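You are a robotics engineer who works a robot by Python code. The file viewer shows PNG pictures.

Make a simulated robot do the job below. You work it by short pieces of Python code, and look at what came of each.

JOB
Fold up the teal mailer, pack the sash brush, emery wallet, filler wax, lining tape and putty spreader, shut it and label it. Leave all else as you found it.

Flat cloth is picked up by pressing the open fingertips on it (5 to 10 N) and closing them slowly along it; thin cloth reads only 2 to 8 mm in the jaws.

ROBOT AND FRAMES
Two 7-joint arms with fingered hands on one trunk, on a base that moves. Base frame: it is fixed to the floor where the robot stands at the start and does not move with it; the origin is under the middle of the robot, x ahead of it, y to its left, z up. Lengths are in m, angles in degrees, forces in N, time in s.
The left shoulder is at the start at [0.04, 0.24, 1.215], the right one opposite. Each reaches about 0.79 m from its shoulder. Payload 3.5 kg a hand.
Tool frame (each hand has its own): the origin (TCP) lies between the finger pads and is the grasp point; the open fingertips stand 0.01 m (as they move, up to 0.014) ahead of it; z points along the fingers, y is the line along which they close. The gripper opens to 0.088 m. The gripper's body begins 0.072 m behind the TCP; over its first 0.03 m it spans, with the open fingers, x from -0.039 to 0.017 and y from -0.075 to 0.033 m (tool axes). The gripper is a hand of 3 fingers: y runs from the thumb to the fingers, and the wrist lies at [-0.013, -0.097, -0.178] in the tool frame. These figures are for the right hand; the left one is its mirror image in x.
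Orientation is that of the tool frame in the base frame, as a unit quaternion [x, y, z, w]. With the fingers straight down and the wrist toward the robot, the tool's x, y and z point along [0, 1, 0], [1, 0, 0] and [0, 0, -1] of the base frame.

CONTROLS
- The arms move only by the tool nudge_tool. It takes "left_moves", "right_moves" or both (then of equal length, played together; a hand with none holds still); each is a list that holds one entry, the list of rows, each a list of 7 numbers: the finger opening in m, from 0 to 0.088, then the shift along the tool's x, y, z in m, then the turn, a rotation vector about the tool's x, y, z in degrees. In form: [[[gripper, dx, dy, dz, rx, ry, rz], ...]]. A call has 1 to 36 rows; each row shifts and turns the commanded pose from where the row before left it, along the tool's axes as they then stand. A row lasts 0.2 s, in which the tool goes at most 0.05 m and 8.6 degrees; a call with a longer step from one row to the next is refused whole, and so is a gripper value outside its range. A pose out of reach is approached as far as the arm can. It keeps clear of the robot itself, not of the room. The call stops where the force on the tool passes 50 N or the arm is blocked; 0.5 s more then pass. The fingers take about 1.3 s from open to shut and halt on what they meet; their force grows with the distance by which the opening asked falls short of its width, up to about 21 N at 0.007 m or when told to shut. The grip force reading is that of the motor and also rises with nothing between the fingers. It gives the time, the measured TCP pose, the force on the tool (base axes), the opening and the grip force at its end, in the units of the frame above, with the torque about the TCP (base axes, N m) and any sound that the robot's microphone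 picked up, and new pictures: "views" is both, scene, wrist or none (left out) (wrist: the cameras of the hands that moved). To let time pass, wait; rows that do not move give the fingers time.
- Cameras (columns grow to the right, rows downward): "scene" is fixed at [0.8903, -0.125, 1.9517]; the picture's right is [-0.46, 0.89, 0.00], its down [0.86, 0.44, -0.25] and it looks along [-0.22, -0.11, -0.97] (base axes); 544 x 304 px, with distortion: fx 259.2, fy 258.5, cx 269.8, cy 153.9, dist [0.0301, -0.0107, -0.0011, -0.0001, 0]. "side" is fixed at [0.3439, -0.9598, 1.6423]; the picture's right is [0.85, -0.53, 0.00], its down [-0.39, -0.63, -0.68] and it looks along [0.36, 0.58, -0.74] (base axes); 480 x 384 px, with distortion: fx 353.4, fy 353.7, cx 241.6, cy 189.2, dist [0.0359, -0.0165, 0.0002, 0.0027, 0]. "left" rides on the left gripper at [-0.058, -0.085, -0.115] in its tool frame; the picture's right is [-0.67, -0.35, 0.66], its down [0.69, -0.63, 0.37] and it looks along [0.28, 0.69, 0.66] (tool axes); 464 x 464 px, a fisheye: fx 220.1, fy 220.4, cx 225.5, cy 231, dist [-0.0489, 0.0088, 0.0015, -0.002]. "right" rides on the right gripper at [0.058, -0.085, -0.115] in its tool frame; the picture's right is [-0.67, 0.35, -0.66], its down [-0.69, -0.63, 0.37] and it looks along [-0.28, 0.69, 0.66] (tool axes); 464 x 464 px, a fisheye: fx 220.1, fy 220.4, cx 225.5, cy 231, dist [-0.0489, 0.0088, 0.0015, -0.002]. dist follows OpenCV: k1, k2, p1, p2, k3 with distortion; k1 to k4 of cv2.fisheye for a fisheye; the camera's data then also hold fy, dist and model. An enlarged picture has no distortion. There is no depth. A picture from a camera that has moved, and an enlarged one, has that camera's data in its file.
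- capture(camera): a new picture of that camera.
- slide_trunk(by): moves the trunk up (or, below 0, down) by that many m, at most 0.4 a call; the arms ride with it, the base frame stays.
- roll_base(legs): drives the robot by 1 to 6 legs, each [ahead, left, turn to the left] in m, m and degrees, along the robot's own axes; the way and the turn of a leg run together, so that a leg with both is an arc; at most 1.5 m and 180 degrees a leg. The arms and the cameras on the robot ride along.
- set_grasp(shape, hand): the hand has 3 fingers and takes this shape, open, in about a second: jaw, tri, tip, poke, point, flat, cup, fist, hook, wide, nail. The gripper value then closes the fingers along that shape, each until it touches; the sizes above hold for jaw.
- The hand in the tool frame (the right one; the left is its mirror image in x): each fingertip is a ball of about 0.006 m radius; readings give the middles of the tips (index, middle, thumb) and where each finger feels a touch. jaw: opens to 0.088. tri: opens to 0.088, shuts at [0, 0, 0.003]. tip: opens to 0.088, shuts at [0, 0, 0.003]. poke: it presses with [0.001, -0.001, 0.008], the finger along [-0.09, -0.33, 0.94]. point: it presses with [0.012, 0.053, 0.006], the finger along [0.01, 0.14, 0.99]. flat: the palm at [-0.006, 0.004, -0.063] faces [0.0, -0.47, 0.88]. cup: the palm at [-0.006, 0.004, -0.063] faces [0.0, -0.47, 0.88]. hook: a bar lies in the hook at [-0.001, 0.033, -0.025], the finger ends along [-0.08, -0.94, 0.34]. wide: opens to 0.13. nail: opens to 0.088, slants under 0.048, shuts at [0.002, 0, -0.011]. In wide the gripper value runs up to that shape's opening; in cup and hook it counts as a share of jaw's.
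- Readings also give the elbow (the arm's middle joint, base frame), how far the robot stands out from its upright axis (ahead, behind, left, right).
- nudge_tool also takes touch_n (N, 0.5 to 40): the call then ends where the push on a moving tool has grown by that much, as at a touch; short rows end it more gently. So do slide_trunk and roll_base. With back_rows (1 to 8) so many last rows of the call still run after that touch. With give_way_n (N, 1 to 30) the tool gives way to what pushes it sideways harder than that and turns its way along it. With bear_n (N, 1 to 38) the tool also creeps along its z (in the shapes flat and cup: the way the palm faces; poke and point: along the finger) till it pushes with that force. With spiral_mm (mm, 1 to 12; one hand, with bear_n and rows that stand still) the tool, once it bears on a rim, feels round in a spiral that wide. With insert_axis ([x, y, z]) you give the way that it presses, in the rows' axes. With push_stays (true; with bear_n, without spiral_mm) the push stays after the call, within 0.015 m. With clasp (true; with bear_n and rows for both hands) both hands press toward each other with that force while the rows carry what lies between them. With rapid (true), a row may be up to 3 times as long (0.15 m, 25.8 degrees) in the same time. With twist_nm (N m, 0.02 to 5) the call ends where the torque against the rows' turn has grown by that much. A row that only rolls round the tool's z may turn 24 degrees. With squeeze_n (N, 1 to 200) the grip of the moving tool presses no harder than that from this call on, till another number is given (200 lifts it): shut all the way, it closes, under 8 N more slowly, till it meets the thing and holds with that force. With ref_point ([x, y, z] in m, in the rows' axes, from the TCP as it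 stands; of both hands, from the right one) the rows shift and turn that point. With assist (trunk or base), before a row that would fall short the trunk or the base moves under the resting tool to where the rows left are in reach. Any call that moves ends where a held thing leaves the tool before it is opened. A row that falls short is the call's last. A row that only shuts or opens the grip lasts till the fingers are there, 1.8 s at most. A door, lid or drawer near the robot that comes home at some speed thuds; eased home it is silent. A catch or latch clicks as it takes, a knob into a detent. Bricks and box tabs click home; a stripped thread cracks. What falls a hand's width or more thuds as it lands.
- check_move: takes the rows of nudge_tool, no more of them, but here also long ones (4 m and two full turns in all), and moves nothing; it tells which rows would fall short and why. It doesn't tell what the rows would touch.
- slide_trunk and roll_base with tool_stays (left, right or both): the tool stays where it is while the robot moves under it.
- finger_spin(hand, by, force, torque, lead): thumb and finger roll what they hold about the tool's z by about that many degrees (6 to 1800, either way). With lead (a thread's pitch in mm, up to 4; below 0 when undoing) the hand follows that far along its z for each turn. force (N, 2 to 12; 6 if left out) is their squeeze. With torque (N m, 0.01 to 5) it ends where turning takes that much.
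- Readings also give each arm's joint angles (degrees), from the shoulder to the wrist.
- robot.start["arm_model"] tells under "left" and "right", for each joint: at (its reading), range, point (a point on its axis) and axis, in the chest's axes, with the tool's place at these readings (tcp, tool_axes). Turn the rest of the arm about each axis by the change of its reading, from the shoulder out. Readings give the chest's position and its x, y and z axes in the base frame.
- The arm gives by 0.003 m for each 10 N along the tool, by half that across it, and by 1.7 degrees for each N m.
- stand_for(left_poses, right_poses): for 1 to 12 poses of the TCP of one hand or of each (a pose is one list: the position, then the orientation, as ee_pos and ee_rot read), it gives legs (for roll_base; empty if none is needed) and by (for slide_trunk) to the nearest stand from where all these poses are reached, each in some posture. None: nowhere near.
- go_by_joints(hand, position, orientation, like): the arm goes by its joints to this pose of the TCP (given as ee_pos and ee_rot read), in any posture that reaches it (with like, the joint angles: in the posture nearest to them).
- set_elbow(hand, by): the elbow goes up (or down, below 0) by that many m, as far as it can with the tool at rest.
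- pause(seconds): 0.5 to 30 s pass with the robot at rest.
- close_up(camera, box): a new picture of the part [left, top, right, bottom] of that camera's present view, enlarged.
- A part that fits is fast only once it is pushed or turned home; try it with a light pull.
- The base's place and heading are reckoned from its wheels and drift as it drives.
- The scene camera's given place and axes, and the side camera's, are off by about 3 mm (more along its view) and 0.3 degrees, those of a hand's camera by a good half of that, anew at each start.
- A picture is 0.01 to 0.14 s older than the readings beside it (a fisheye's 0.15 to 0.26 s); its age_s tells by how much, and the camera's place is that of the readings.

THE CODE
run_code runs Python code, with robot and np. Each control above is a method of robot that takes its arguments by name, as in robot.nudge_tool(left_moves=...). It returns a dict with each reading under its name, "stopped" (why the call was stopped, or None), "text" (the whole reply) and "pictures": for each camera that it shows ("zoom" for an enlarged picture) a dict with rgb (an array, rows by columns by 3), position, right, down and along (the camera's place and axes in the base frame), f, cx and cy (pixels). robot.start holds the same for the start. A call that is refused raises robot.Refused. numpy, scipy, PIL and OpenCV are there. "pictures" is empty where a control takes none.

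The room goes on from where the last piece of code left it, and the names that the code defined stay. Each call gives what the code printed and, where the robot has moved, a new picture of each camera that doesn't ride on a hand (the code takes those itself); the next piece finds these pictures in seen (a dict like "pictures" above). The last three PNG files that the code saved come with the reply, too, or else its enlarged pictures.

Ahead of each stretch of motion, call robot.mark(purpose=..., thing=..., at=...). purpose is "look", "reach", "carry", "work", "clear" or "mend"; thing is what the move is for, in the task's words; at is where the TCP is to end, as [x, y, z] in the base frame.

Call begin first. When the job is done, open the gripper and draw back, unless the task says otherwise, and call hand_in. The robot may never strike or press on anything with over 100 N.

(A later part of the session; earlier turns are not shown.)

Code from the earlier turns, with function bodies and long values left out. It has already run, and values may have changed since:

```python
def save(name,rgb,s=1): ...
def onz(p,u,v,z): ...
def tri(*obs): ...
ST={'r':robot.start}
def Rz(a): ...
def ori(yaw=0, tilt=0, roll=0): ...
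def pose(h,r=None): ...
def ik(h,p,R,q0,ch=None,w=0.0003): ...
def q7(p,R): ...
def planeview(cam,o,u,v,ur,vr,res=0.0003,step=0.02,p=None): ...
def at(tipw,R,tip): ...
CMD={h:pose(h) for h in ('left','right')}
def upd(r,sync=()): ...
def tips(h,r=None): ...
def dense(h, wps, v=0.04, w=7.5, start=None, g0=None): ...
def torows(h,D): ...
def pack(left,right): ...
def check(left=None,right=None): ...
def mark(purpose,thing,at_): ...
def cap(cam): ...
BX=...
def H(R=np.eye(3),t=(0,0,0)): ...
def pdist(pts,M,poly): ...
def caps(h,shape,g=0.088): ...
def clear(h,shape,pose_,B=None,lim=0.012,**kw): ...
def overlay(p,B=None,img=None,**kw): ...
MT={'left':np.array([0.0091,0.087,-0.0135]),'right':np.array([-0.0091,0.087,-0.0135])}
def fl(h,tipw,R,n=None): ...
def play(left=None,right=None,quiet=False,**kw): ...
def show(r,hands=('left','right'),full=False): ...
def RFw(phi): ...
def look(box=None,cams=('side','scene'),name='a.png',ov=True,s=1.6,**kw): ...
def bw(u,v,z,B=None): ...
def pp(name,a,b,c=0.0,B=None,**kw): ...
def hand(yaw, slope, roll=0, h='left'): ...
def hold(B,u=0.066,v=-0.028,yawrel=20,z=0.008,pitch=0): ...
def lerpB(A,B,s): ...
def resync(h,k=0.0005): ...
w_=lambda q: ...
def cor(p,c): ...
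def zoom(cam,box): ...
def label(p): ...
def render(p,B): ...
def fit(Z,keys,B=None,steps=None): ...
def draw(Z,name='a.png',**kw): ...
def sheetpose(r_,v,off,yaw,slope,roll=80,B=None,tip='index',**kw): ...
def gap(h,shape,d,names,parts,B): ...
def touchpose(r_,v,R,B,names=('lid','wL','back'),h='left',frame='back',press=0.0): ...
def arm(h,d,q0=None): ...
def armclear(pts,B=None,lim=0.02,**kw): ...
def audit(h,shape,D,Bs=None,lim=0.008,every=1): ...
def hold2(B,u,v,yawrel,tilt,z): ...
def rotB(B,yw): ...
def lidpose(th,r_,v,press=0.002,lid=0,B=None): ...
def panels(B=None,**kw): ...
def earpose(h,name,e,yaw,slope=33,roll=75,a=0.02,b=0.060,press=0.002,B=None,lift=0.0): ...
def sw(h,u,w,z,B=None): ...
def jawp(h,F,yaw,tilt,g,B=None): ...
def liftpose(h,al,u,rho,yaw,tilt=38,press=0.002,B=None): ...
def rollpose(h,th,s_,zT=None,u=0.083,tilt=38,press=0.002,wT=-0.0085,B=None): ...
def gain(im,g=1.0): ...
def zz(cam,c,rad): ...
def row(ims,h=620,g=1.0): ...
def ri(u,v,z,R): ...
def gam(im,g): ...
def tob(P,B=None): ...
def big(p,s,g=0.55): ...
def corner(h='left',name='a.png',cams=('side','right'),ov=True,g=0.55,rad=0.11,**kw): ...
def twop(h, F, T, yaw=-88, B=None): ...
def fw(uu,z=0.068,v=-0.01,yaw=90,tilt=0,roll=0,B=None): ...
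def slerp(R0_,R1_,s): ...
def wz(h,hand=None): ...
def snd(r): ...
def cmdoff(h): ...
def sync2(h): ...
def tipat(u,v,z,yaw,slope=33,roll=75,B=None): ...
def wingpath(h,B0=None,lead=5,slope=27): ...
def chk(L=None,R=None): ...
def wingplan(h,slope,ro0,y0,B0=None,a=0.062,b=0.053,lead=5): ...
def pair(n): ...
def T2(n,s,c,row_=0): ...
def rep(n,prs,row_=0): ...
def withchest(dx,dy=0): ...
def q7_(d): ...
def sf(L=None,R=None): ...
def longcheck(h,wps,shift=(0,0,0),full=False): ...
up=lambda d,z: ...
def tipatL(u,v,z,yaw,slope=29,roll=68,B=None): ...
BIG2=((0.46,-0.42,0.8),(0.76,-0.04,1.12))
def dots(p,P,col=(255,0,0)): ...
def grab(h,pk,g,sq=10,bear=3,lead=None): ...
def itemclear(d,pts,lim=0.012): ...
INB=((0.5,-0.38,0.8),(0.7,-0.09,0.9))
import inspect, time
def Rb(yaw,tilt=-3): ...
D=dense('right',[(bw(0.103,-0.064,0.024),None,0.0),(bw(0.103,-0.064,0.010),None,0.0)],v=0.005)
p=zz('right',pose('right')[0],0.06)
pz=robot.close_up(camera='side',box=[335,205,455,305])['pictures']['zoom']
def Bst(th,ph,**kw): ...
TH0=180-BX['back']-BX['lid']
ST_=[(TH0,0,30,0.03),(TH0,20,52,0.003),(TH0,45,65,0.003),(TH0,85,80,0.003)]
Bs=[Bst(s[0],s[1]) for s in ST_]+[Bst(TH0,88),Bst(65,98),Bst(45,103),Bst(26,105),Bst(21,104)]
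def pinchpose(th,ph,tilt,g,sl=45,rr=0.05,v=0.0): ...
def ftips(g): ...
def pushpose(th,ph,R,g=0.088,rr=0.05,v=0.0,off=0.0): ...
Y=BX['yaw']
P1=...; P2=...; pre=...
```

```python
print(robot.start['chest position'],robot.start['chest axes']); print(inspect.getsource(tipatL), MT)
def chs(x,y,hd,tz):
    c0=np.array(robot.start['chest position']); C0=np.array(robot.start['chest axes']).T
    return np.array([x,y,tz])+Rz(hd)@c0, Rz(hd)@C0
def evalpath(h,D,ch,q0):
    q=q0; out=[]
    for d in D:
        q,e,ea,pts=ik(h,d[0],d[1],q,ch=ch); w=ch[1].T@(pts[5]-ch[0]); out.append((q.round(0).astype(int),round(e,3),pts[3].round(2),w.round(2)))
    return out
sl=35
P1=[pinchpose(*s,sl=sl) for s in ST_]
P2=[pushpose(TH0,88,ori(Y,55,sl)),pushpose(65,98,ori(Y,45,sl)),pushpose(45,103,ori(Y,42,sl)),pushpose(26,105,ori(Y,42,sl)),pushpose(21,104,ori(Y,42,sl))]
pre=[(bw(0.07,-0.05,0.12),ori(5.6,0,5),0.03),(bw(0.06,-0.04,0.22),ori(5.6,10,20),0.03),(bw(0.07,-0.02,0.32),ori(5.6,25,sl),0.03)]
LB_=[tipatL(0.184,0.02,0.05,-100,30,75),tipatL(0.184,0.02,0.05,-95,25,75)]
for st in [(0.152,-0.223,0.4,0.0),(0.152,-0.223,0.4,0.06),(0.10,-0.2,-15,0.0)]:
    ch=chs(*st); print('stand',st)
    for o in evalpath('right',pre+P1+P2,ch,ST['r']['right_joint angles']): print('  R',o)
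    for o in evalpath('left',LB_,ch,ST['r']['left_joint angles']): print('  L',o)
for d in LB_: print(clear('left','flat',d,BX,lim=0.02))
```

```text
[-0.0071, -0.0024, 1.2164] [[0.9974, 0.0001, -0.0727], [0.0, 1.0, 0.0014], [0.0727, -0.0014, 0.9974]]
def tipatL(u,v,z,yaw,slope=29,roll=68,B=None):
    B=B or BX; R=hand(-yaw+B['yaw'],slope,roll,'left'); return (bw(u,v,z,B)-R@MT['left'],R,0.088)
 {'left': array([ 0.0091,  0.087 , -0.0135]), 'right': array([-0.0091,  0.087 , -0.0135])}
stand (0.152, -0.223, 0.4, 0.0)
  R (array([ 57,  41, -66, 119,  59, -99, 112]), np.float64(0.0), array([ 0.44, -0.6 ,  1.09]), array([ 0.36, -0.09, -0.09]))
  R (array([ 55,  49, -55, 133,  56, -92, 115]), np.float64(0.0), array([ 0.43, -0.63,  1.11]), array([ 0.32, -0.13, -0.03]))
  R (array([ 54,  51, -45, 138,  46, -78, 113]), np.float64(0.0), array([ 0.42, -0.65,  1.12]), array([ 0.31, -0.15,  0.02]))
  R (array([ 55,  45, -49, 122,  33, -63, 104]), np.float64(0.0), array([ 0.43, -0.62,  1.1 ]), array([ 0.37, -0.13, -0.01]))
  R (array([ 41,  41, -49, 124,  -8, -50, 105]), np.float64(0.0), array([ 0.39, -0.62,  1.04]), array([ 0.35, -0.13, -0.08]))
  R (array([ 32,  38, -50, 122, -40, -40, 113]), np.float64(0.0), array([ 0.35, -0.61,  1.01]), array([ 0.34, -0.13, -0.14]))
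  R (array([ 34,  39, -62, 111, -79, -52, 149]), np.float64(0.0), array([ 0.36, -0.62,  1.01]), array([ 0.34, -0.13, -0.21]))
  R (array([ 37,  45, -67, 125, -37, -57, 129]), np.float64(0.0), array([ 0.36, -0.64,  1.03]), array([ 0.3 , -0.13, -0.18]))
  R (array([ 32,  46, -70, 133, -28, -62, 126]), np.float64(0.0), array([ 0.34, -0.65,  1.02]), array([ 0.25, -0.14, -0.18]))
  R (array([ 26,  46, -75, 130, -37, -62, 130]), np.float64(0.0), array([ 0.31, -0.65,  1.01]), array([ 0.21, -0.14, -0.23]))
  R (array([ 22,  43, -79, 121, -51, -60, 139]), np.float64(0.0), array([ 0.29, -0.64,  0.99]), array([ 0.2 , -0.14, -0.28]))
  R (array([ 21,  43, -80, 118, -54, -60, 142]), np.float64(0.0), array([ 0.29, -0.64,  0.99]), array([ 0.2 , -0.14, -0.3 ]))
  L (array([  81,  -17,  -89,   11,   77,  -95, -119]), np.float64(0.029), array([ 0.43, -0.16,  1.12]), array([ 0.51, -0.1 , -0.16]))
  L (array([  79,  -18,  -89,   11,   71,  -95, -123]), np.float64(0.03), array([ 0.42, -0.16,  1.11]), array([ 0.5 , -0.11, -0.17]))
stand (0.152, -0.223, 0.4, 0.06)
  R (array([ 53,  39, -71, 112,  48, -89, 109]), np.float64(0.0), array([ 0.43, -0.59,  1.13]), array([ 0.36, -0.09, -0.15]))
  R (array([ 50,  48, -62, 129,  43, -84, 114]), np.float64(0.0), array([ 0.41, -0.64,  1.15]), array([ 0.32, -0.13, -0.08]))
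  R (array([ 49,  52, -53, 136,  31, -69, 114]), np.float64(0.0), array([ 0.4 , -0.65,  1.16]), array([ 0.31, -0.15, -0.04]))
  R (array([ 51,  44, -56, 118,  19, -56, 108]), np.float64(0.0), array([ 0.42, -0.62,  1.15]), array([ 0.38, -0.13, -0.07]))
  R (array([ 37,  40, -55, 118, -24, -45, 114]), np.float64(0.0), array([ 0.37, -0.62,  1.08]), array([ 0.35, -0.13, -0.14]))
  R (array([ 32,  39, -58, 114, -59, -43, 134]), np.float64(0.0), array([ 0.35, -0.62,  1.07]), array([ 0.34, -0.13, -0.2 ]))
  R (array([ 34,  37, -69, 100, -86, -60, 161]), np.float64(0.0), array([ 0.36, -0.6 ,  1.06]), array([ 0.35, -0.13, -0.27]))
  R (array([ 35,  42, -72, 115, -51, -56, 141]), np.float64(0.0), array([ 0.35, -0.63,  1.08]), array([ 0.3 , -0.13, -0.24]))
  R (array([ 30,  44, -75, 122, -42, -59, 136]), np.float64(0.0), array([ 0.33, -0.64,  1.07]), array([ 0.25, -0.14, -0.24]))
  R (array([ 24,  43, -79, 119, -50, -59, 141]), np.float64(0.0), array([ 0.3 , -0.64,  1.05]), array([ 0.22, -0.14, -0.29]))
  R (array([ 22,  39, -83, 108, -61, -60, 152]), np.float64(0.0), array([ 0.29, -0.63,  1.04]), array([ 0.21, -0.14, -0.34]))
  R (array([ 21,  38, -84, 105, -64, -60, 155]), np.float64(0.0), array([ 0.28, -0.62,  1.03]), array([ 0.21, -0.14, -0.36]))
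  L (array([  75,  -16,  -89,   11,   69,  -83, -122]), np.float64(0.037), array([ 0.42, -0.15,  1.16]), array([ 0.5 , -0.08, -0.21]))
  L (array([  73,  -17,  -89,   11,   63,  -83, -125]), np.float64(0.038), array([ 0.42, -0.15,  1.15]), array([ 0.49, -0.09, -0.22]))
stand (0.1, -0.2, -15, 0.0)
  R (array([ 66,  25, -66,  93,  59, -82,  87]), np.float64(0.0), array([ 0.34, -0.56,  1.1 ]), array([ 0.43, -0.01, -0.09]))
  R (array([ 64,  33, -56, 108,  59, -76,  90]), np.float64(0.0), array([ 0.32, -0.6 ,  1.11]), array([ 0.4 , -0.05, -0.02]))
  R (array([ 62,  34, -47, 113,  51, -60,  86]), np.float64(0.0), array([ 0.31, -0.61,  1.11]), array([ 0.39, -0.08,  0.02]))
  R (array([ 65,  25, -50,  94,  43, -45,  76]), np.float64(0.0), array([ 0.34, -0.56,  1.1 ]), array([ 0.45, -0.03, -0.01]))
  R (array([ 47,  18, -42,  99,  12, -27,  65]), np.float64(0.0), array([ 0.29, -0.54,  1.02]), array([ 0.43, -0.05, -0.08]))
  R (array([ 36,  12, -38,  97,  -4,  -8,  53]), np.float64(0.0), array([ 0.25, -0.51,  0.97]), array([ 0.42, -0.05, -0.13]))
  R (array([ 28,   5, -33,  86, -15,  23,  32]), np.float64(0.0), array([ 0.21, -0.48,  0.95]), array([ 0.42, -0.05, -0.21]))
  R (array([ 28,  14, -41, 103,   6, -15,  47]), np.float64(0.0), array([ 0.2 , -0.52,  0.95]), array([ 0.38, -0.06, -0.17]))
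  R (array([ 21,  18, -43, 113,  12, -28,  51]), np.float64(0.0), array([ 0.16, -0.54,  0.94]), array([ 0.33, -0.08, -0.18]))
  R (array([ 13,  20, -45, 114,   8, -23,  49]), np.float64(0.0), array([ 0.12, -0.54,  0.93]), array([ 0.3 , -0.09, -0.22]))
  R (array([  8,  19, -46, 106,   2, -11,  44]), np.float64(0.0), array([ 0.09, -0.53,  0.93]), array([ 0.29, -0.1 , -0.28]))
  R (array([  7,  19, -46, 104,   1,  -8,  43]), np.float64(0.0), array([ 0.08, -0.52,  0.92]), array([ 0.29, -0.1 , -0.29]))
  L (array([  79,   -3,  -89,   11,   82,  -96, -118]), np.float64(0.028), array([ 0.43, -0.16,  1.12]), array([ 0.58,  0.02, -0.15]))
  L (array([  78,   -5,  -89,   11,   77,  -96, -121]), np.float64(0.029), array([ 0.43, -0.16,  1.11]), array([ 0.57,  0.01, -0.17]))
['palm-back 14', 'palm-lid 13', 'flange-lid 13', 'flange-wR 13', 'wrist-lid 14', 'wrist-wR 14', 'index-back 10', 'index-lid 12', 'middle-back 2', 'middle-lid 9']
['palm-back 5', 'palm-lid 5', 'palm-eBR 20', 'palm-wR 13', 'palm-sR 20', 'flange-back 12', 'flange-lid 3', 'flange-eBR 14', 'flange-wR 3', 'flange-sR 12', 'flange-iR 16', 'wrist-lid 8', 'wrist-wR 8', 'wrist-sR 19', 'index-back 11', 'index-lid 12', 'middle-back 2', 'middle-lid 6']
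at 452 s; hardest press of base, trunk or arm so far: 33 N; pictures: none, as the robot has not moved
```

```python
ch=chs(0.152,-0.223,0.4,0.0)
for (yw,slp,rl,v_) in [(100,30,75,0.02),(95,30,60,0.02),(92,35,45,0.02),(95,40,45,0.03),(100,45,30,0.02),(95,30,30,0.02),(90,25,20,0.02)]:
    d=tipatL(0.184,v_,0.05,yw,slp,rl)
    o=evalpath('left',[d],ch,ST['r']['left_joint angles'])[0]
    q,e,ea,pts=ik('left',d[0],d[1],ST['r']['left_joint angles'],ch=ch)
    print((yw,slp,rl,v_),o[:3],clear('left','flat',d,BX,lim=0.015),armclear(pts,BX))
print('jaw')
for (yw,tl,rl) in [(-100,45,0),(-110,45,0),(-100,50,-20),(-100,50,20),(-90,55,-20),(-90,55,20),(-90,65,-15),(-90,65,15)]:
    R=ori(yw+Y,tl,rl); d=(bw(0.186,0.02,0.05)-R@np.array([0,0,0.003]),R,0.01)
    o=evalpath('left',[d],ch,ST['r']['left_joint angles'])[0]
    q,e,ea,pts=ik('left',d[0],d[1],ST['r']['left_joint angles'],ch=ch)
    print((yw,tl,rl),o[:3],clear('left','jaw',d,BX,lim=0.015),armclear(pts,BX))
```

```text
(100, 30, 75, 0.02) (array([  55,   17,  -21,   34,  126, -112,   15]), np.float64(0.0), array([0.45, 0.05, 1.05])) ['palm-back 11', 'palm-lid 4', 'palm-wL 9', 'index-back -7', 'index-lid -4', 'middle-back 2', 'middle-lid 10', 'thumb-lid -11', 'thumb-wL -6'] []
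(95, 30, 60, 0.02) (array([  49,   20,  -24,   47,  122, -103,    5]), np.float64(0.0), array([0.43, 0.07, 1.03])) ['palm-back 5', 'palm-lid -6', 'palm-eBL 15', 'palm-wL -2', 'palm-sL 14', 'palm-iL 15', 'index-back -6', 'index-lid -7', 'middle-back 2', 'middle-lid 6', 'thumb-lid -7', 'thumb-wL -11'] []
(92, 35, 45, 0.02) (array([ 47,  22, -27,  57, 113, -97,  -1]), np.float64(0.0), array([0.42, 0.09, 1.03])) ['palm-back 8', 'palm-lid -13', 'palm-wL -8', 'index-back -2', 'index-lid -7', 'middle-back 2', 'middle-lid 3', 'thumb-lid -1', 'thumb-wL -12'] []
(95, 40, 45, 0.03) (array([  49,   23,  -29,   56,  113, -102,    2]), np.float64(0.0), array([0.43, 0.09, 1.04])) ['palm-lid -9', 'palm-wL -3', 'index-back -3', 'index-lid -7', 'middle-back 2', 'middle-lid 5', 'thumb-lid -5', 'thumb-wL -11'] []
(100, 45, 30, 0.02) (array([  54,   20,  -30,   52,  107, -104,  -13]), np.float64(0.0), array([0.45, 0.06, 1.05])) ['palm-lid -5', 'palm-wL 7', 'flange-lid 14', 'flange-wL 14', 'index-back -3', 'index-lid -7', 'middle-back 2', 'middle-lid 6', 'thumb-lid -12', 'thumb-wL -8'] []
(95, 30, 30, 0.02) (array([ 48,  20, -22,  49, 113, -98, -24]), np.float64(0.0), array([0.42, 0.07, 1.03])) ['palm-back 6', 'palm-lid -12', 'palm-wL -7', 'palm-iL 15', 'index-back -2', 'index-lid -7', 'middle-back 2', 'middle-lid 6', 'thumb-lid -1', 'thumb-eBL 14', 'thumb-wL -12', 'thumb-sL 10', 'thumb-iL 8'] []
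(90, 25, 20, 0.02) (array([ 42,  20, -20,  54, 110, -90, -35]), np.float64(0.0), array([0.4 , 0.08, 1.01])) ['palm-back -4', 'palm-lid -10', 'palm-eBL 5', 'palm-wL -14', 'palm-sL 4', 'palm-iL 2', 'index-back 2', 'index-lid 1', 'middle-back 2', 'middle-lid 2', 'thumb-back 11', 'thumb-lid 10', 'thumb-eBL 0', 'thumb-wL -10', 'thumb-sL -5', 'thumb-iL -6'] []
jaw
(-100, 45, 0) (array([ 61,  11, -37,  11, 161, -95, -88]), np.float64(0.004), array([0.46, 0.  , 1.07])) ['palm-lid 0', 'flange-back 12', 'flange-lid 14', 'flange-eBL 13', 'flange-wL 14', 'flange-sL 13', 'index-back -3', 'index-lid -3', 'middle-back 12', 'middle-lid 12', 'thumb-back 4', 'thumb-lid 4'] []
(-110, 45, 0) (array([ 63,  11, -41,  11, 161, -98, -88]), np.float64(0.01), array([0.46, 0.  , 1.08])) ['palm-lid 7', 'index-back -3', 'index-lid -3', 'middle-back 10', 'middle-lid 10', 'thumb-back 7', 'thumb-lid 14'] []
(-100, 50, -20) (array([ 62,  11, -39,  11, 162, -98, -78]), np.float64(0.017), array([0.46, 0.  , 1.07])) ['index-back -1', 'index-lid 4', 'middle-back 11', 'thumb-back 6'] []
(-100, 50, 20) (array([ 41,   5,   4,  40, 124, -89, -91]), np.float64(0.0), array([0.39, 0.02, 0.99])) ['palm-back -4', 'palm-lid -7', 'palm-eBL -6', 'palm-wL -13', 'palm-sL -10', 'palm-iL -9', 'flange-back -16', 'flange-lid -8', 'flange-eBL -15', 'flange-wL -8', 'flange-sL -17', 'flange-iL -10', 'wrist-back 1', 'wrist-lid 9', 'wrist-eBL 2', 'wrist-wL 9', 'wrist-sL -0', 'wrist-iL 6', 'cam-eBL 13', 'cam-sL 12', 'index-back -7', 'index-lid -4', 'middle-back 6', 'middle-lid -1', 'thumb-back -14', 'thumb-lid -5'] []
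(-90, 55, -20) (array([ 58,  11, -31,  11, 162, -97, -80]), np.float64(0.013), array([0.46, 0.01, 1.06])) ['index-back -0', 'index-lid 4', 'middle-back 13', 'thumb-back 5'] []
(-90, 55, 20) (array([ 33,   1,   6,  51, 122, -79, -93]), np.float64(0.0), array([0.36, 0.01, 0.96])) ['palm-back -8', 'palm-lid -12', 'palm-eBL -12', 'palm-wL -12', 'palm-sL -12', 'palm-iL -12', 'flange-back -10', 'flange-lid -2', 'flange-eBL -17', 'flange-wL -8', 'flange-sL -19', 'flange-iL -13', 'wrist-back 7', 'wrist-lid 15', 'wrist-eBL -1', 'wrist-wL 9', 'wrist-sL -2', 'wrist-iL 4', 'cam-floor 12', 'cam-eFL -3', 'cam-eBL -2', 'cam-sL -5', 'cam-iL 1', 'cam-TABLE 8', 'index-back -7', 'index-lid -4', 'middle-back 7', 'middle-lid -8', 'thumb-back -7', 'thumb-lid 8'] []
(-90, 65, -15) (array([ 55,   9, -21,  11, 161, -99, -86]), np.float64(0.014), array([0.45, 0.01, 1.05])) ['palm-back 12', 'palm-lid 10', 'flange-TABLE 12', 'wrist-TABLE -9', 'cam-TABLE 3', 'index-back -0', 'index-lid 3', 'middle-back 13', 'thumb-back 5'] []
(-90, 65, 15) (array([ 44,   2,  15,  24, 134, -96, -99]), np.float64(0.0), array([0.41, 0.01, 1.  ])) ['palm-back -11', 'palm-lid -11', 'palm-eBL -14', 'palm-wL -4', 'palm-sL -12', 'palm-iL -14', 'flange-back -12', 'flange-lid 7', 'flange-eBL -13', 'flange-wL 8', 'flange-sL -14', 'flange-iL -8', 'flange-TABLE 15', 'wrist-back 5', 'wrist-eBL 4', 'wrist-sL 2', 'wrist-iL 8', 'wrist-TABLE -7', 'cam-floor 0', 'cam-eFL 3', 'cam-eBL -1', 'cam-sL -3', 'cam-iL 3', 'cam-TABLE -11', 'index-back -7', 'index-lid -6', 'middle-back 8', 'middle-lid -3', 'thumb-back -9', 'thumb-lid 13'] ['arm-TABLE -12']
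at 452 s; hardest press of base, trunk or arm so far: 33 N; pictures: none, as the robot has not moved
```

```python
sync2('right'); print(tob(CMD['right'][0]))
p0,R0_=CMD['right']
mark('clear','putty spreader',bw(0.085,-0.06,0.15))
D=dense('right',[(p0+np.array([0,0,0.001]),None,0.03,3),(p0+np.array([0,0,0.012]),None,0.032),(bw(0.085,-0.06,0.05),None,0.032)])
r=play(right=D)
if not r['stopped']:
    r=robot.slide_trunk(by=0.1); upd(r)
    for h in ('left','right'): CMD[h]=(CMD[h][0]+np.array([0,0,0.1]),CMD[h][1])
    show(r); print(r['chest position'],r['chest axes'])
    for h in ('left','right'): print(h,'cmdoff',cmdoff(h))
    Z=look(INB,cams=('side','right'),name='a.png',ov=False,s=1.4)
```

```text
[ 0.1039 -0.0643  0.0238]
t 454.0 stopped: None
  right [ 0.6043 -0.2876  0.8539] err [-0.0017 -0.0008 -0.0006] 0.4 F [0.1, -0.3, -0.2] T [0.01, 0.0, 0.03] gap 0.0327 gf 0.1 q [  65   43  -63  126   70 -116  120]
  + hardest press of base, trunk or arm so far : 33 N
t 455.8 stopped: None
  left [0.6231 0.0416 1.0182] err [ 0.0031  0.0016 -0.0018] 0.1 F [-0.3, 0.7, -0.2] T [0.02, 0.02, -0.02] gap 0.0091 gf 0.0 q [ 32  69 -21 105 120 -71 -16]
  right [ 0.6066 -0.2863  0.9534] err [ 0.0006  0.0005 -0.0011] 0.3 F [0.7, 0.4, 0.0] T [0.02, -0.02, 0.02] gap 0.0327 gf 0.0 q [  56   38  -58  118   66 -111  109]
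  + hardest press of base, trunk or arm so far : 33 N
[0.1498, -0.2253, 1.2183] [[0.9973, 0.0067, -0.0731], [-0.0067, 1.0, -0.0009], [0.0731, 0.0014, 0.9973]]
left cmdoff [-0.0016 -0.0008  0.0016]
right cmdoff [-0.0009 -0.0002  0.0004]
at 456 s; hardest press of base, trunk or arm so far: 33 N; pictures: scene, side, a.png
```

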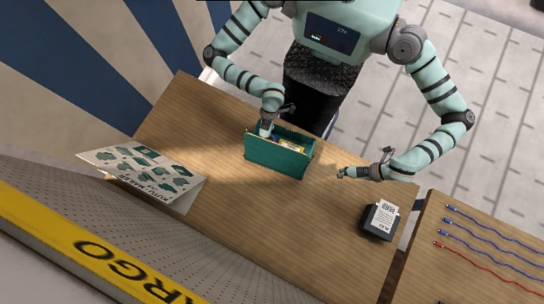

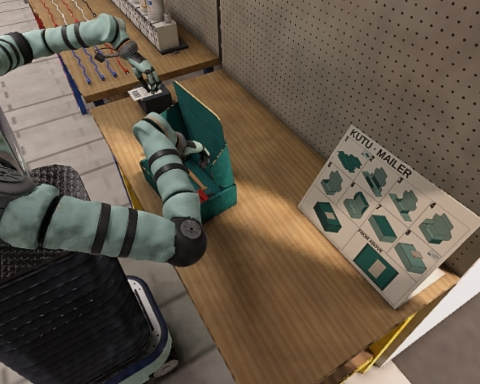

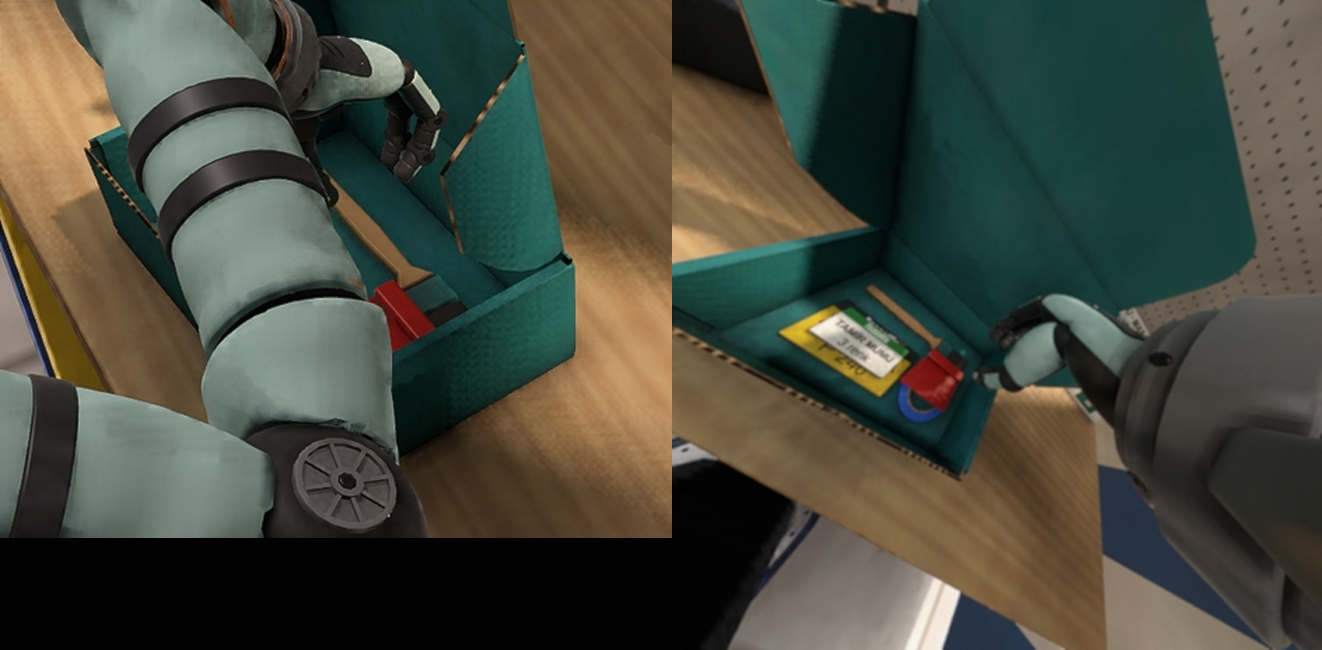

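```python
sync2('left'); sync2('right')
Z=look(BIG2,cams=('side','scene'),name='a.png',ov=True,s=1.6)
p=cap('right'); print(type(p))
Zr=look(((0.6,-0.38,0.86),(0.72,-0.08,1.13)),cams=('right',),name='b.png',ov=True,s=2.0)
```

```text
<class 'dict'>
at 456 s; hardest press of base, trunk or arm so far: 33 N; pictures: scene, side, a.png, b.png
```

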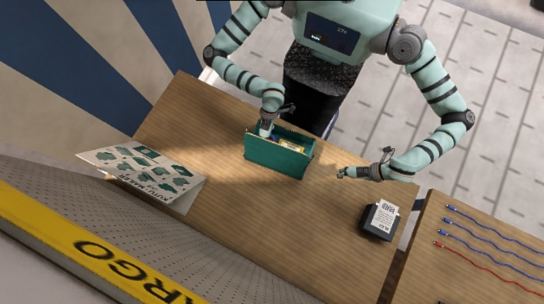

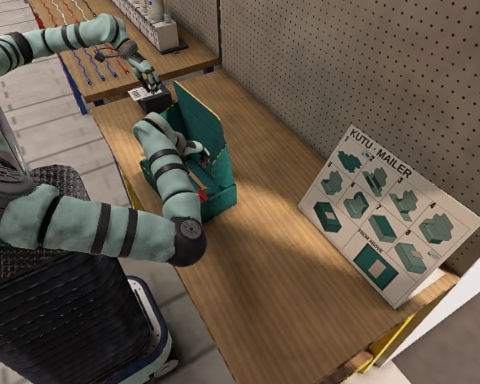

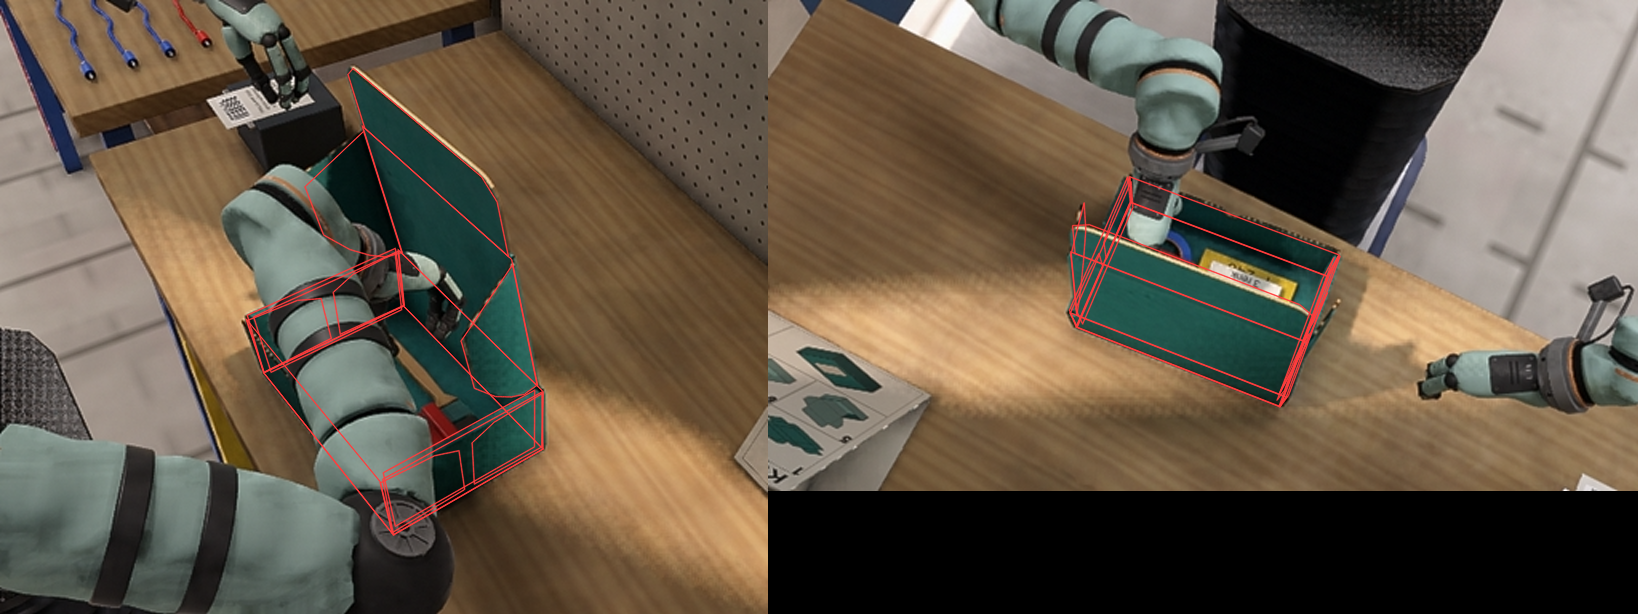

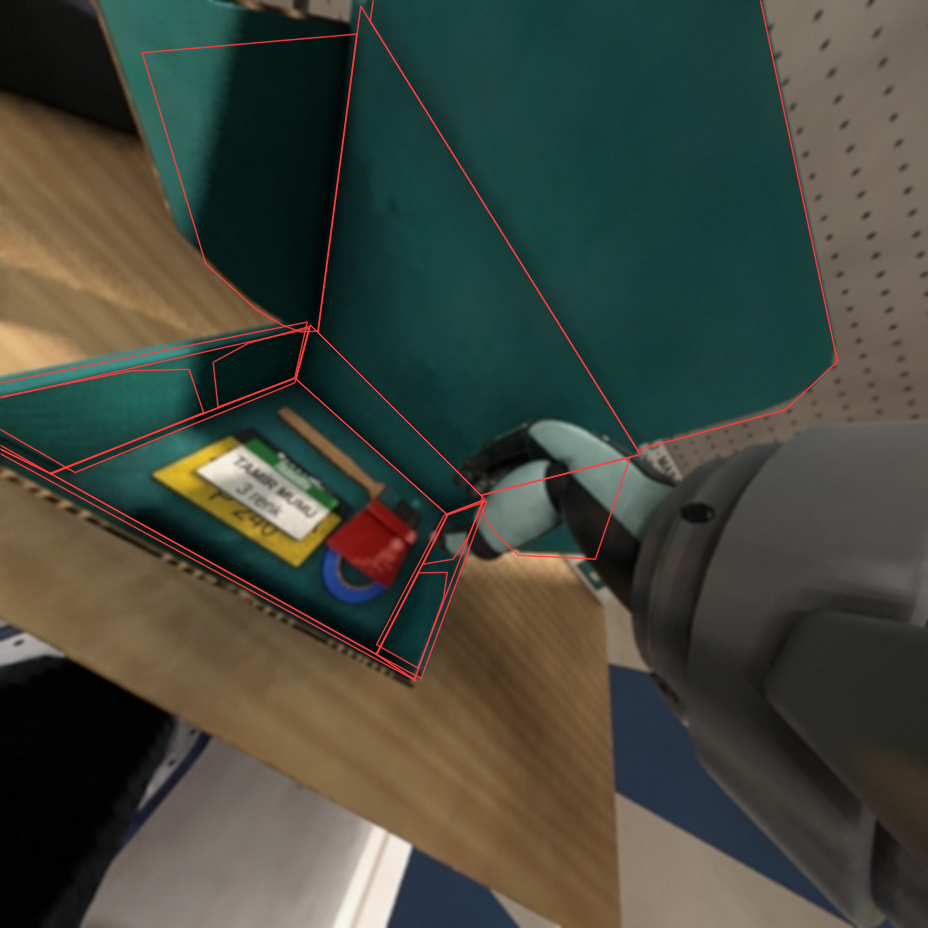

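```python
ims=[]
for cam,c_,rad in (('right',bw(0.155,0.12,0.095),0.04),('side',bw(0.155,-0.125,0.09),0.035),('scene',bw(0.13,0.13,0.15),0.06)):
    p=zz(cam,c_,rad); ims.append(big(p,1.3,0.55)['rgb'])
h=max(i.shape[0] for i in ims); save('a.png',np.hstack([np.pad(i,((0,h-i.shape[0]),(0,0),(0,0))) for i in ims]))
Zr=look(((0.6,-0.38,0.86),(0.72,-0.08,1.13)),cams=('right',),name='b.png',ov=True,s=2.0,wL=76,front=86)
```

```text
at 456 s; hardest press of base, trunk or arm so far: 33 N; pictures: a.png, b.png
```

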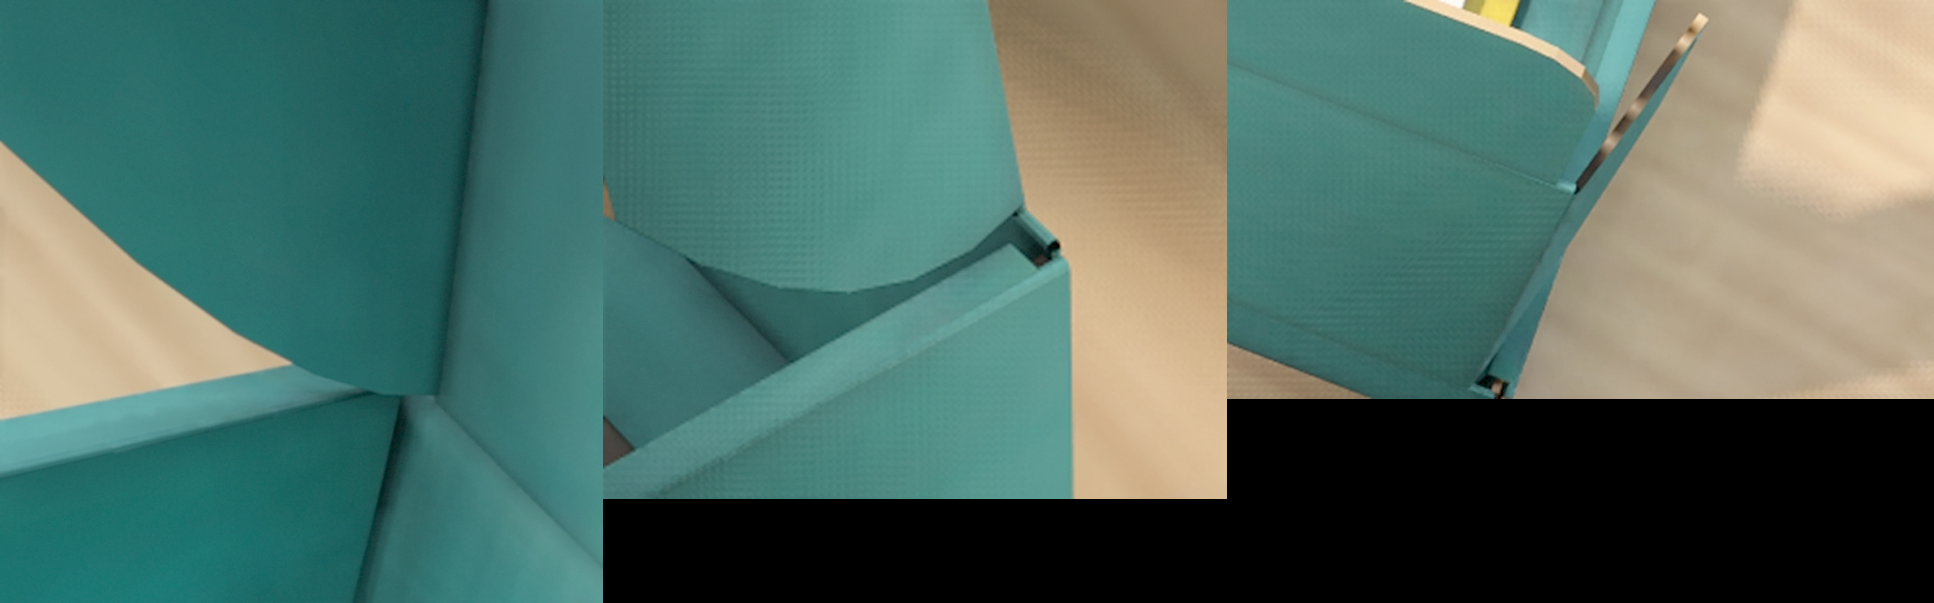

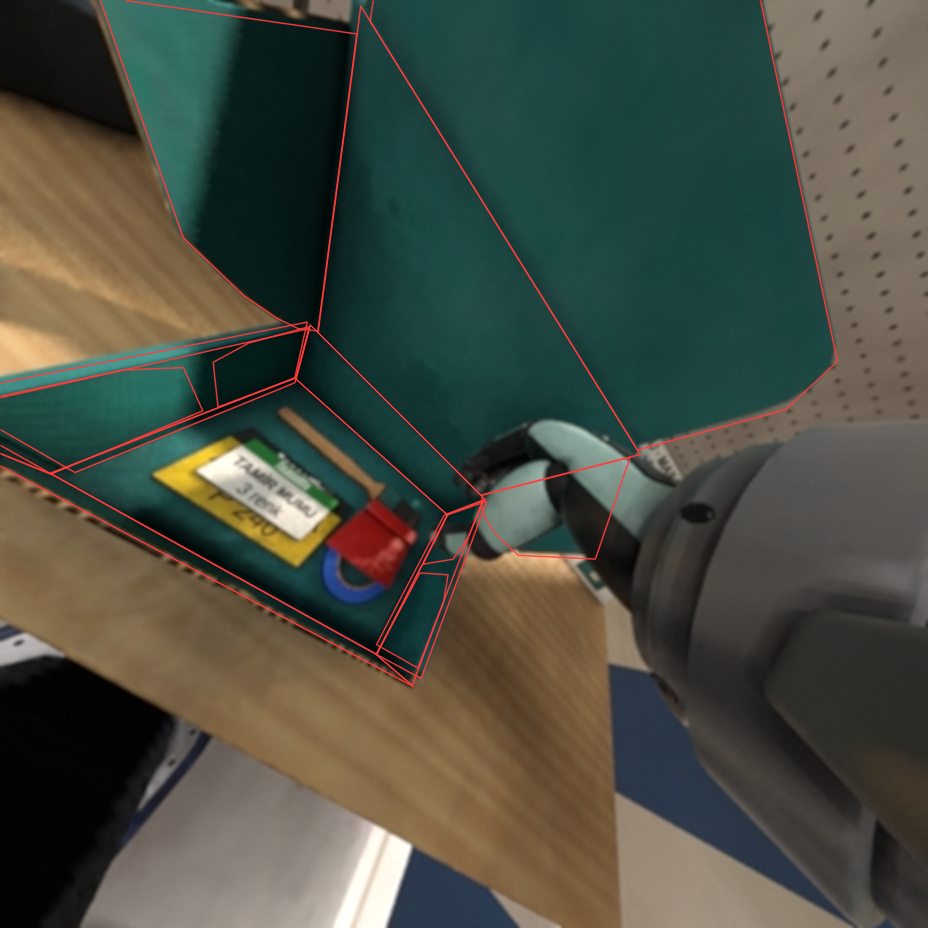

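```python
pa=zz('scene',bw(0.16,0.125,0.09),0.022); pb=zz('side',bw(0.16,-0.125,0.088),0.02); pc=zz('right',bw(0.16,0.122,0.088),0.02)
pa=big(pa,1.3,0.6); pb=big(pb,1.3,0.6); pc=big(pc,1.3,0.6)
print([p['rgb'].shape for p in (pa,pb,pc)],[p['f']/np.linalg.norm(np.array(p['position'])-bw(0.16,0.125*s,0.09))/1000 for p,s in ((pa,1),(pb,-1),(pc,1))])
ims=[p['rgb'] for p in (pa,pb,pc)]; h=max(i.shape[0] for i in ims); save('a.png',np.hstack([np.pad(i,((0,h-i.shape[0]),(0,0),(0,0))) for i in ims]))
ims=[overlay(p,wL=75,front=86) for p in (pa,pb,pc)]; save('b.png',np.hstack([np.pad(i,((0,h-i.shape[0]),(0,0),(0,0))) for i in ims]))
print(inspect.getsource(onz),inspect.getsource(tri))
```

```text
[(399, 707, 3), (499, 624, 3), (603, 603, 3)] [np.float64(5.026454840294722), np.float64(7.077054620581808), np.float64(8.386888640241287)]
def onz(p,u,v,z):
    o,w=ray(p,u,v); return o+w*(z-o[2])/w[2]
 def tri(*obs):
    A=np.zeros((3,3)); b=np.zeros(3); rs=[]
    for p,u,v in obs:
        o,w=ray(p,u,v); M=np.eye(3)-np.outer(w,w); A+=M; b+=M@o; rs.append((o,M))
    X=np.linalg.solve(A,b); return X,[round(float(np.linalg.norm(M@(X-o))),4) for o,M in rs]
at 456 s; hardest press of base, trunk or arm so far: 33 N; pictures: a.png, b.png
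```

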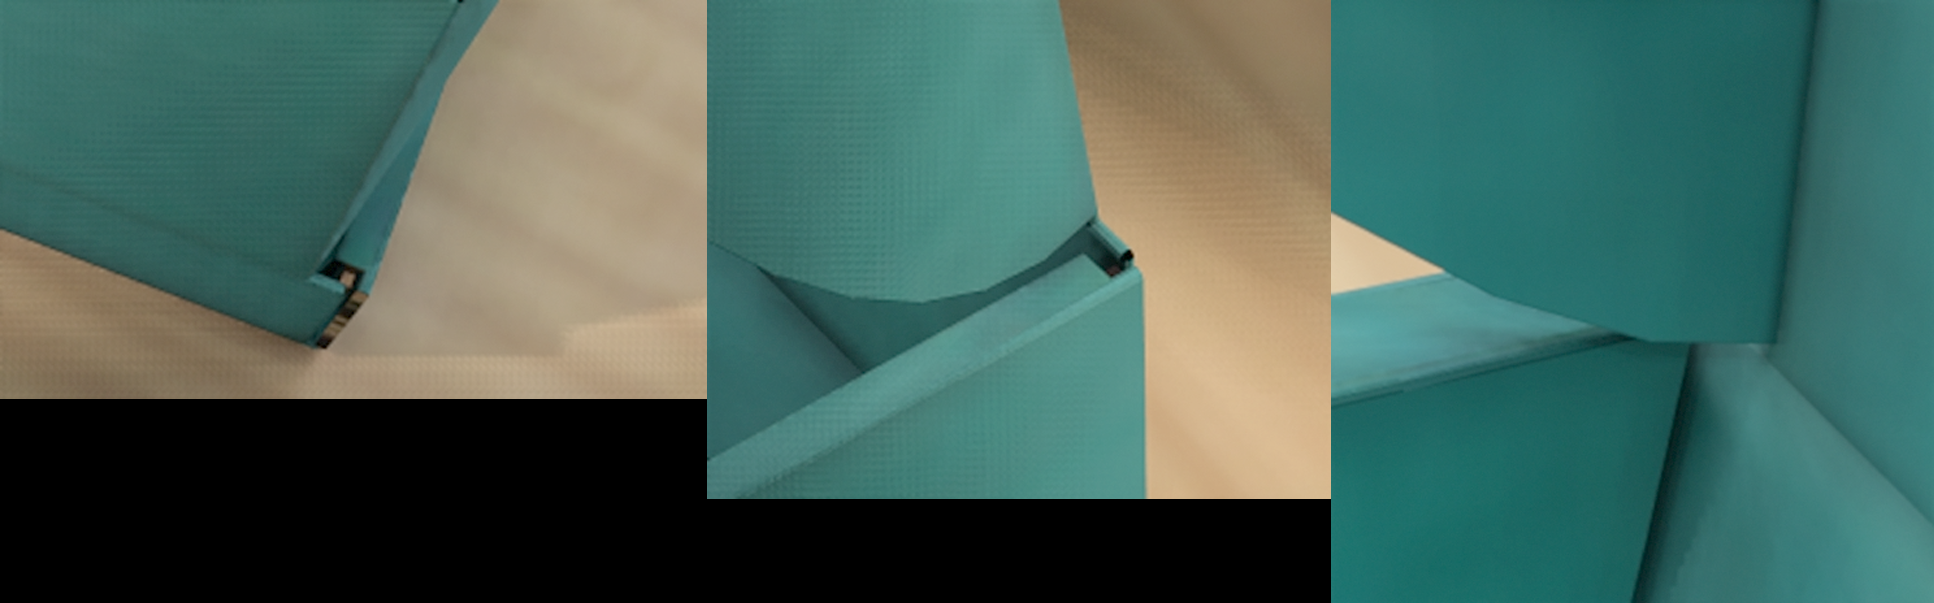

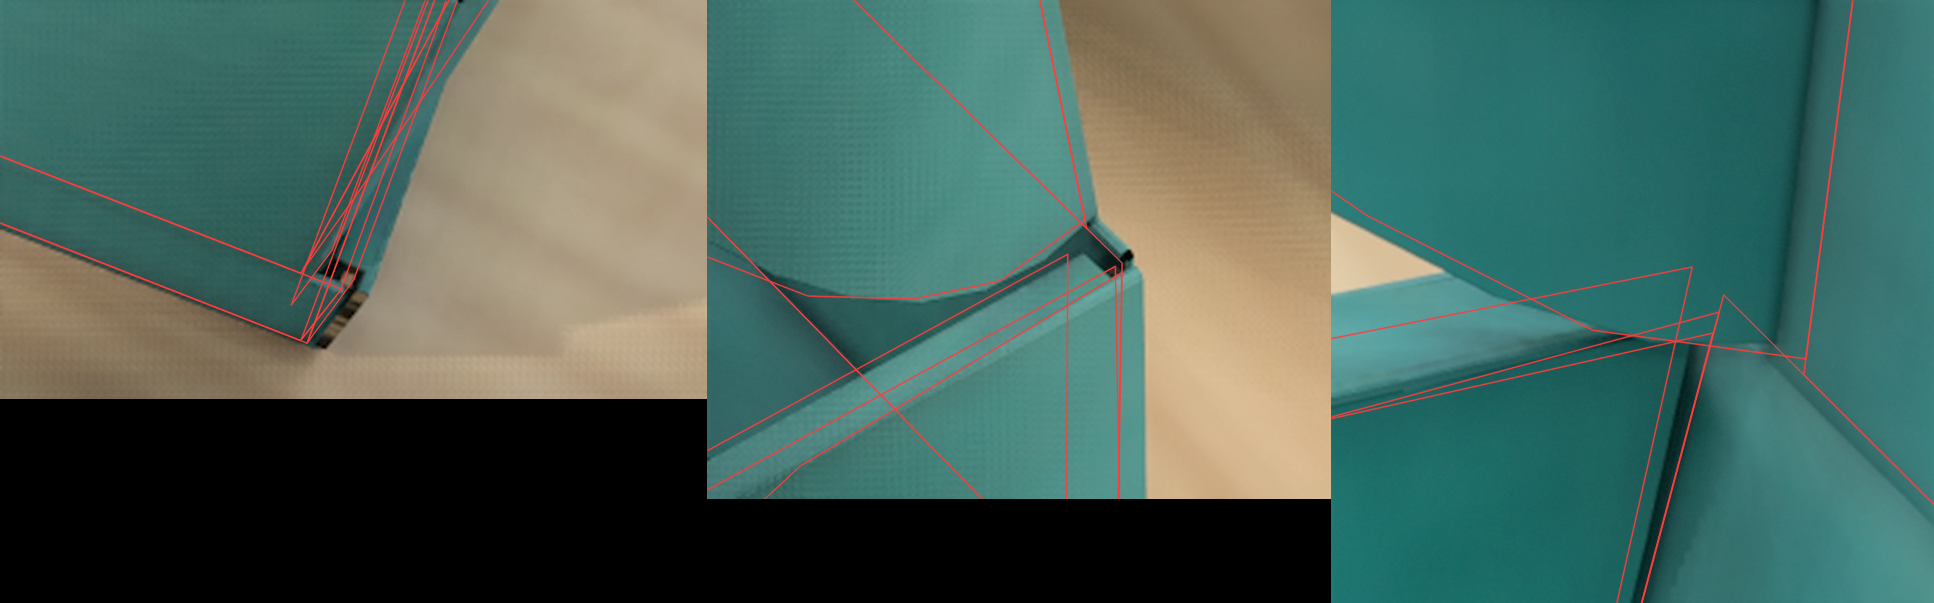

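```python
BX.update(wL=75,wR=76,front=86.5)
sl=30; VT=-0.015
def pinchpose(th,ph,tilt,g,sl=30,rr=0.052,v=-0.015):
    B=Bst(th,ph); R=ori(BX['yaw'],tilt,sl); return (pp('tuck',rr,v,0,B)-R@np.array([0,0,0.003]),R,g)
A0=pinchpose(TH0,0,20,0.04); A1=pinchpose(TH0,0,20,0.04,rr=0.10,v=-0.035)
APP=dense('right',[(bw(0.075,-0.055,0.24),ori(Y,5,12),0.036),(bw(0.085,-0.045,0.325),ori(Y,14,24),0.04),(A1[0]+np.array([-0.012,0,0.002]),A1[1],0.04),(pinchpose(TH0,0,20,0.04,rr=0.085,v=-0.028)[0],A0[1],0.04),(A0[0],A0[1],0.04,2)],v=0.04)
audit('right','jaw',APP,lim=0.015)
PH=[0,4,8,12,16,21,27,35,43,51,60,70,80,90,100]; TI=[20,27,34,40,46,51,56,62,67,72,77,82,86,90,94]
FOLD=[pinchpose(TH0,ph,ti,0.0) for ph,ti in zip(PH,TI)]
audit('right','jaw',[(d[0],d[1],0.003) for d in FOLD],[Bst(TH0,ph) for ph in PH],lim=0.008,every=2)
print(chk(None,APP+FOLD))
```

```text
0 [] [] [  57   41  -55  122   68 -110  110] 0.0 elb [ 0.45 -0.6   1.1 ]
1 [] [] [  57   43  -51  126   70 -110  112] 0.0 elb [ 0.45 -0.61  1.11]
2 [] [] [  58   45  -48  129   73 -108  113] 0.0 elb [ 0.45 -0.61  1.12]
3 [] [] [  58   46  -44  130   73 -106  112] 0.0 elb [ 0.45 -0.62  1.12]
4 ['middle-tuck 14'] [] [  58   47  -41  132   72 -103  111] 0.0 elb [ 0.45 -0.62  1.13]
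5 [] [] [  59   47  -37  132   72 -100  110] 0.0 elb [ 0.45 -0.62  1.13]
6 ['middle-tuck 13'] [] [ 58  46 -35 129  67 -94 105] 0.0 elb [ 0.45 -0.62  1.13]
7 [] [] [ 57  44 -34 126  63 -88 101] 0.0 elb [ 0.45 -0.61  1.12]
8 [] [] [ 56  42 -35 123  60 -84  98] 0.0 elb [ 0.45 -0.61  1.11]
9 [] [] [ 55  40 -37 122  56 -83  97] 0.0 elb [ 0.44 -0.6   1.1 ]
10 [] [] [ 53  39 -38 121  53 -81  97] 0.0 elb [ 0.44 -0.59  1.09]
0 ['index-tuck -0', 'middle-tuck 1', 'thumb-tuck 0'] [] [ 55  41 -41 121  52 -79  99] 0.0 elb [ 0.44 -0.6   1.1 ]
2 ['index-tuck -1', 'middle-tuck 2', 'thumb-tuck 0'] [] [ 47  40 -42 126  30 -71  97] 0.0 elb [ 0.42 -0.61  1.07]
4 ['index-tuck -1', 'middle-tuck 2', 'thumb-tuck 0'] [] [ 40  39 -44 128   9 -61  95] 0.0 elb [ 0.39 -0.61  1.04]
6 ['index-tuck -1', 'middle-tuck 2', 'thumb-tuck 0'] [] [ 34  37 -45 127 -12 -52  97] 0.0 elb [ 0.37 -0.61  1.01]
8 ['index-tuck -1', 'middle-tuck 1', 'thumb-tuck 0'] [] [ 26  34 -45 124 -40 -39 103] 0.0 elb [ 0.33 -0.6   0.98]
10 ['index-tuck -0', 'middle-tuck 1', 'thumb-tuck 0'] [] [ 22  33 -47 118 -74 -36 126] 0.0 elb [ 0.31 -0.6   0.97]
12 ['index-tuck 1', 'middle-tuck 0', 'thumb-tuck -0'] [] [ 25  34 -54 110 -94 -48 149] 0.0 elb [ 0.32 -0.6   0.98]
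14 ['index-tuck 1', 'middle-tuck -1', 'thumb-tuck -1'] ['arm-front 13', 'arm-eFR 16', 'arm-sR 16', 'arm-iR 17'] [  28   33  -58  100 -104  -60  162] 0.0 elb [ 0.33 -0.59  0.98]
every row is in reach
at 456 s; hardest press of base, trunk or arm so far: 33 N; pictures: scene, side
```

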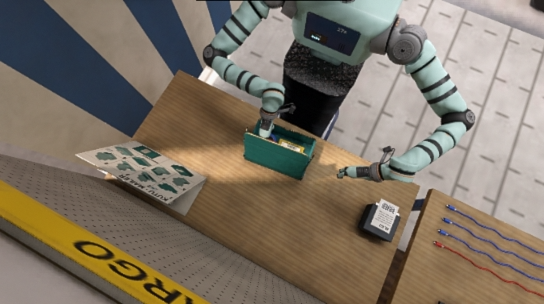

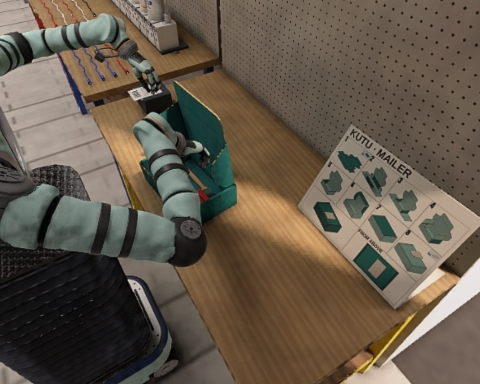

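```python
mark('reach','tuck flap of the mailer',A0[0])
r=play(right=APP)
c=A0[0]
ims=[]
for cam in ('side','scene','right'):
    p=zz(cam,c,0.06); q=big(p,1.3); ims.append(overlay(q))
h=max(i.shape[0] for i in ims); save('a.png',np.hstack([np.pad(i,((0,h-i.shape[0]),(0,0),(0,0))) for i in ims]))
M=panels()['tuck'][0]; print(((tips('right')-M[:3,3])@M[:3,:3]).round(4))
```

```text
t 458.5 stopped: None
  right [ 0.6594 -0.2381  1.1065] err [-0.0007 -0.0003  0.0002] 0.3 F [-0.4, -1.1, -0.3] T [-0.02, 0.0, 0.0] gap 0.0402 gf 0.1 q [ 54  39 -38 121  53 -82  97]
  + hardest press of base, trunk or arm so far : 33 N
[[ 0.0593 -0.0109 -0.0242]
 [ 0.0537 -0.0224 -0.0257]
 [ 0.0475 -0.016   0.0277]]
at 458 s; hardest press of base, trunk or arm so far: 33 N; pictures: scene, side, a.png
```

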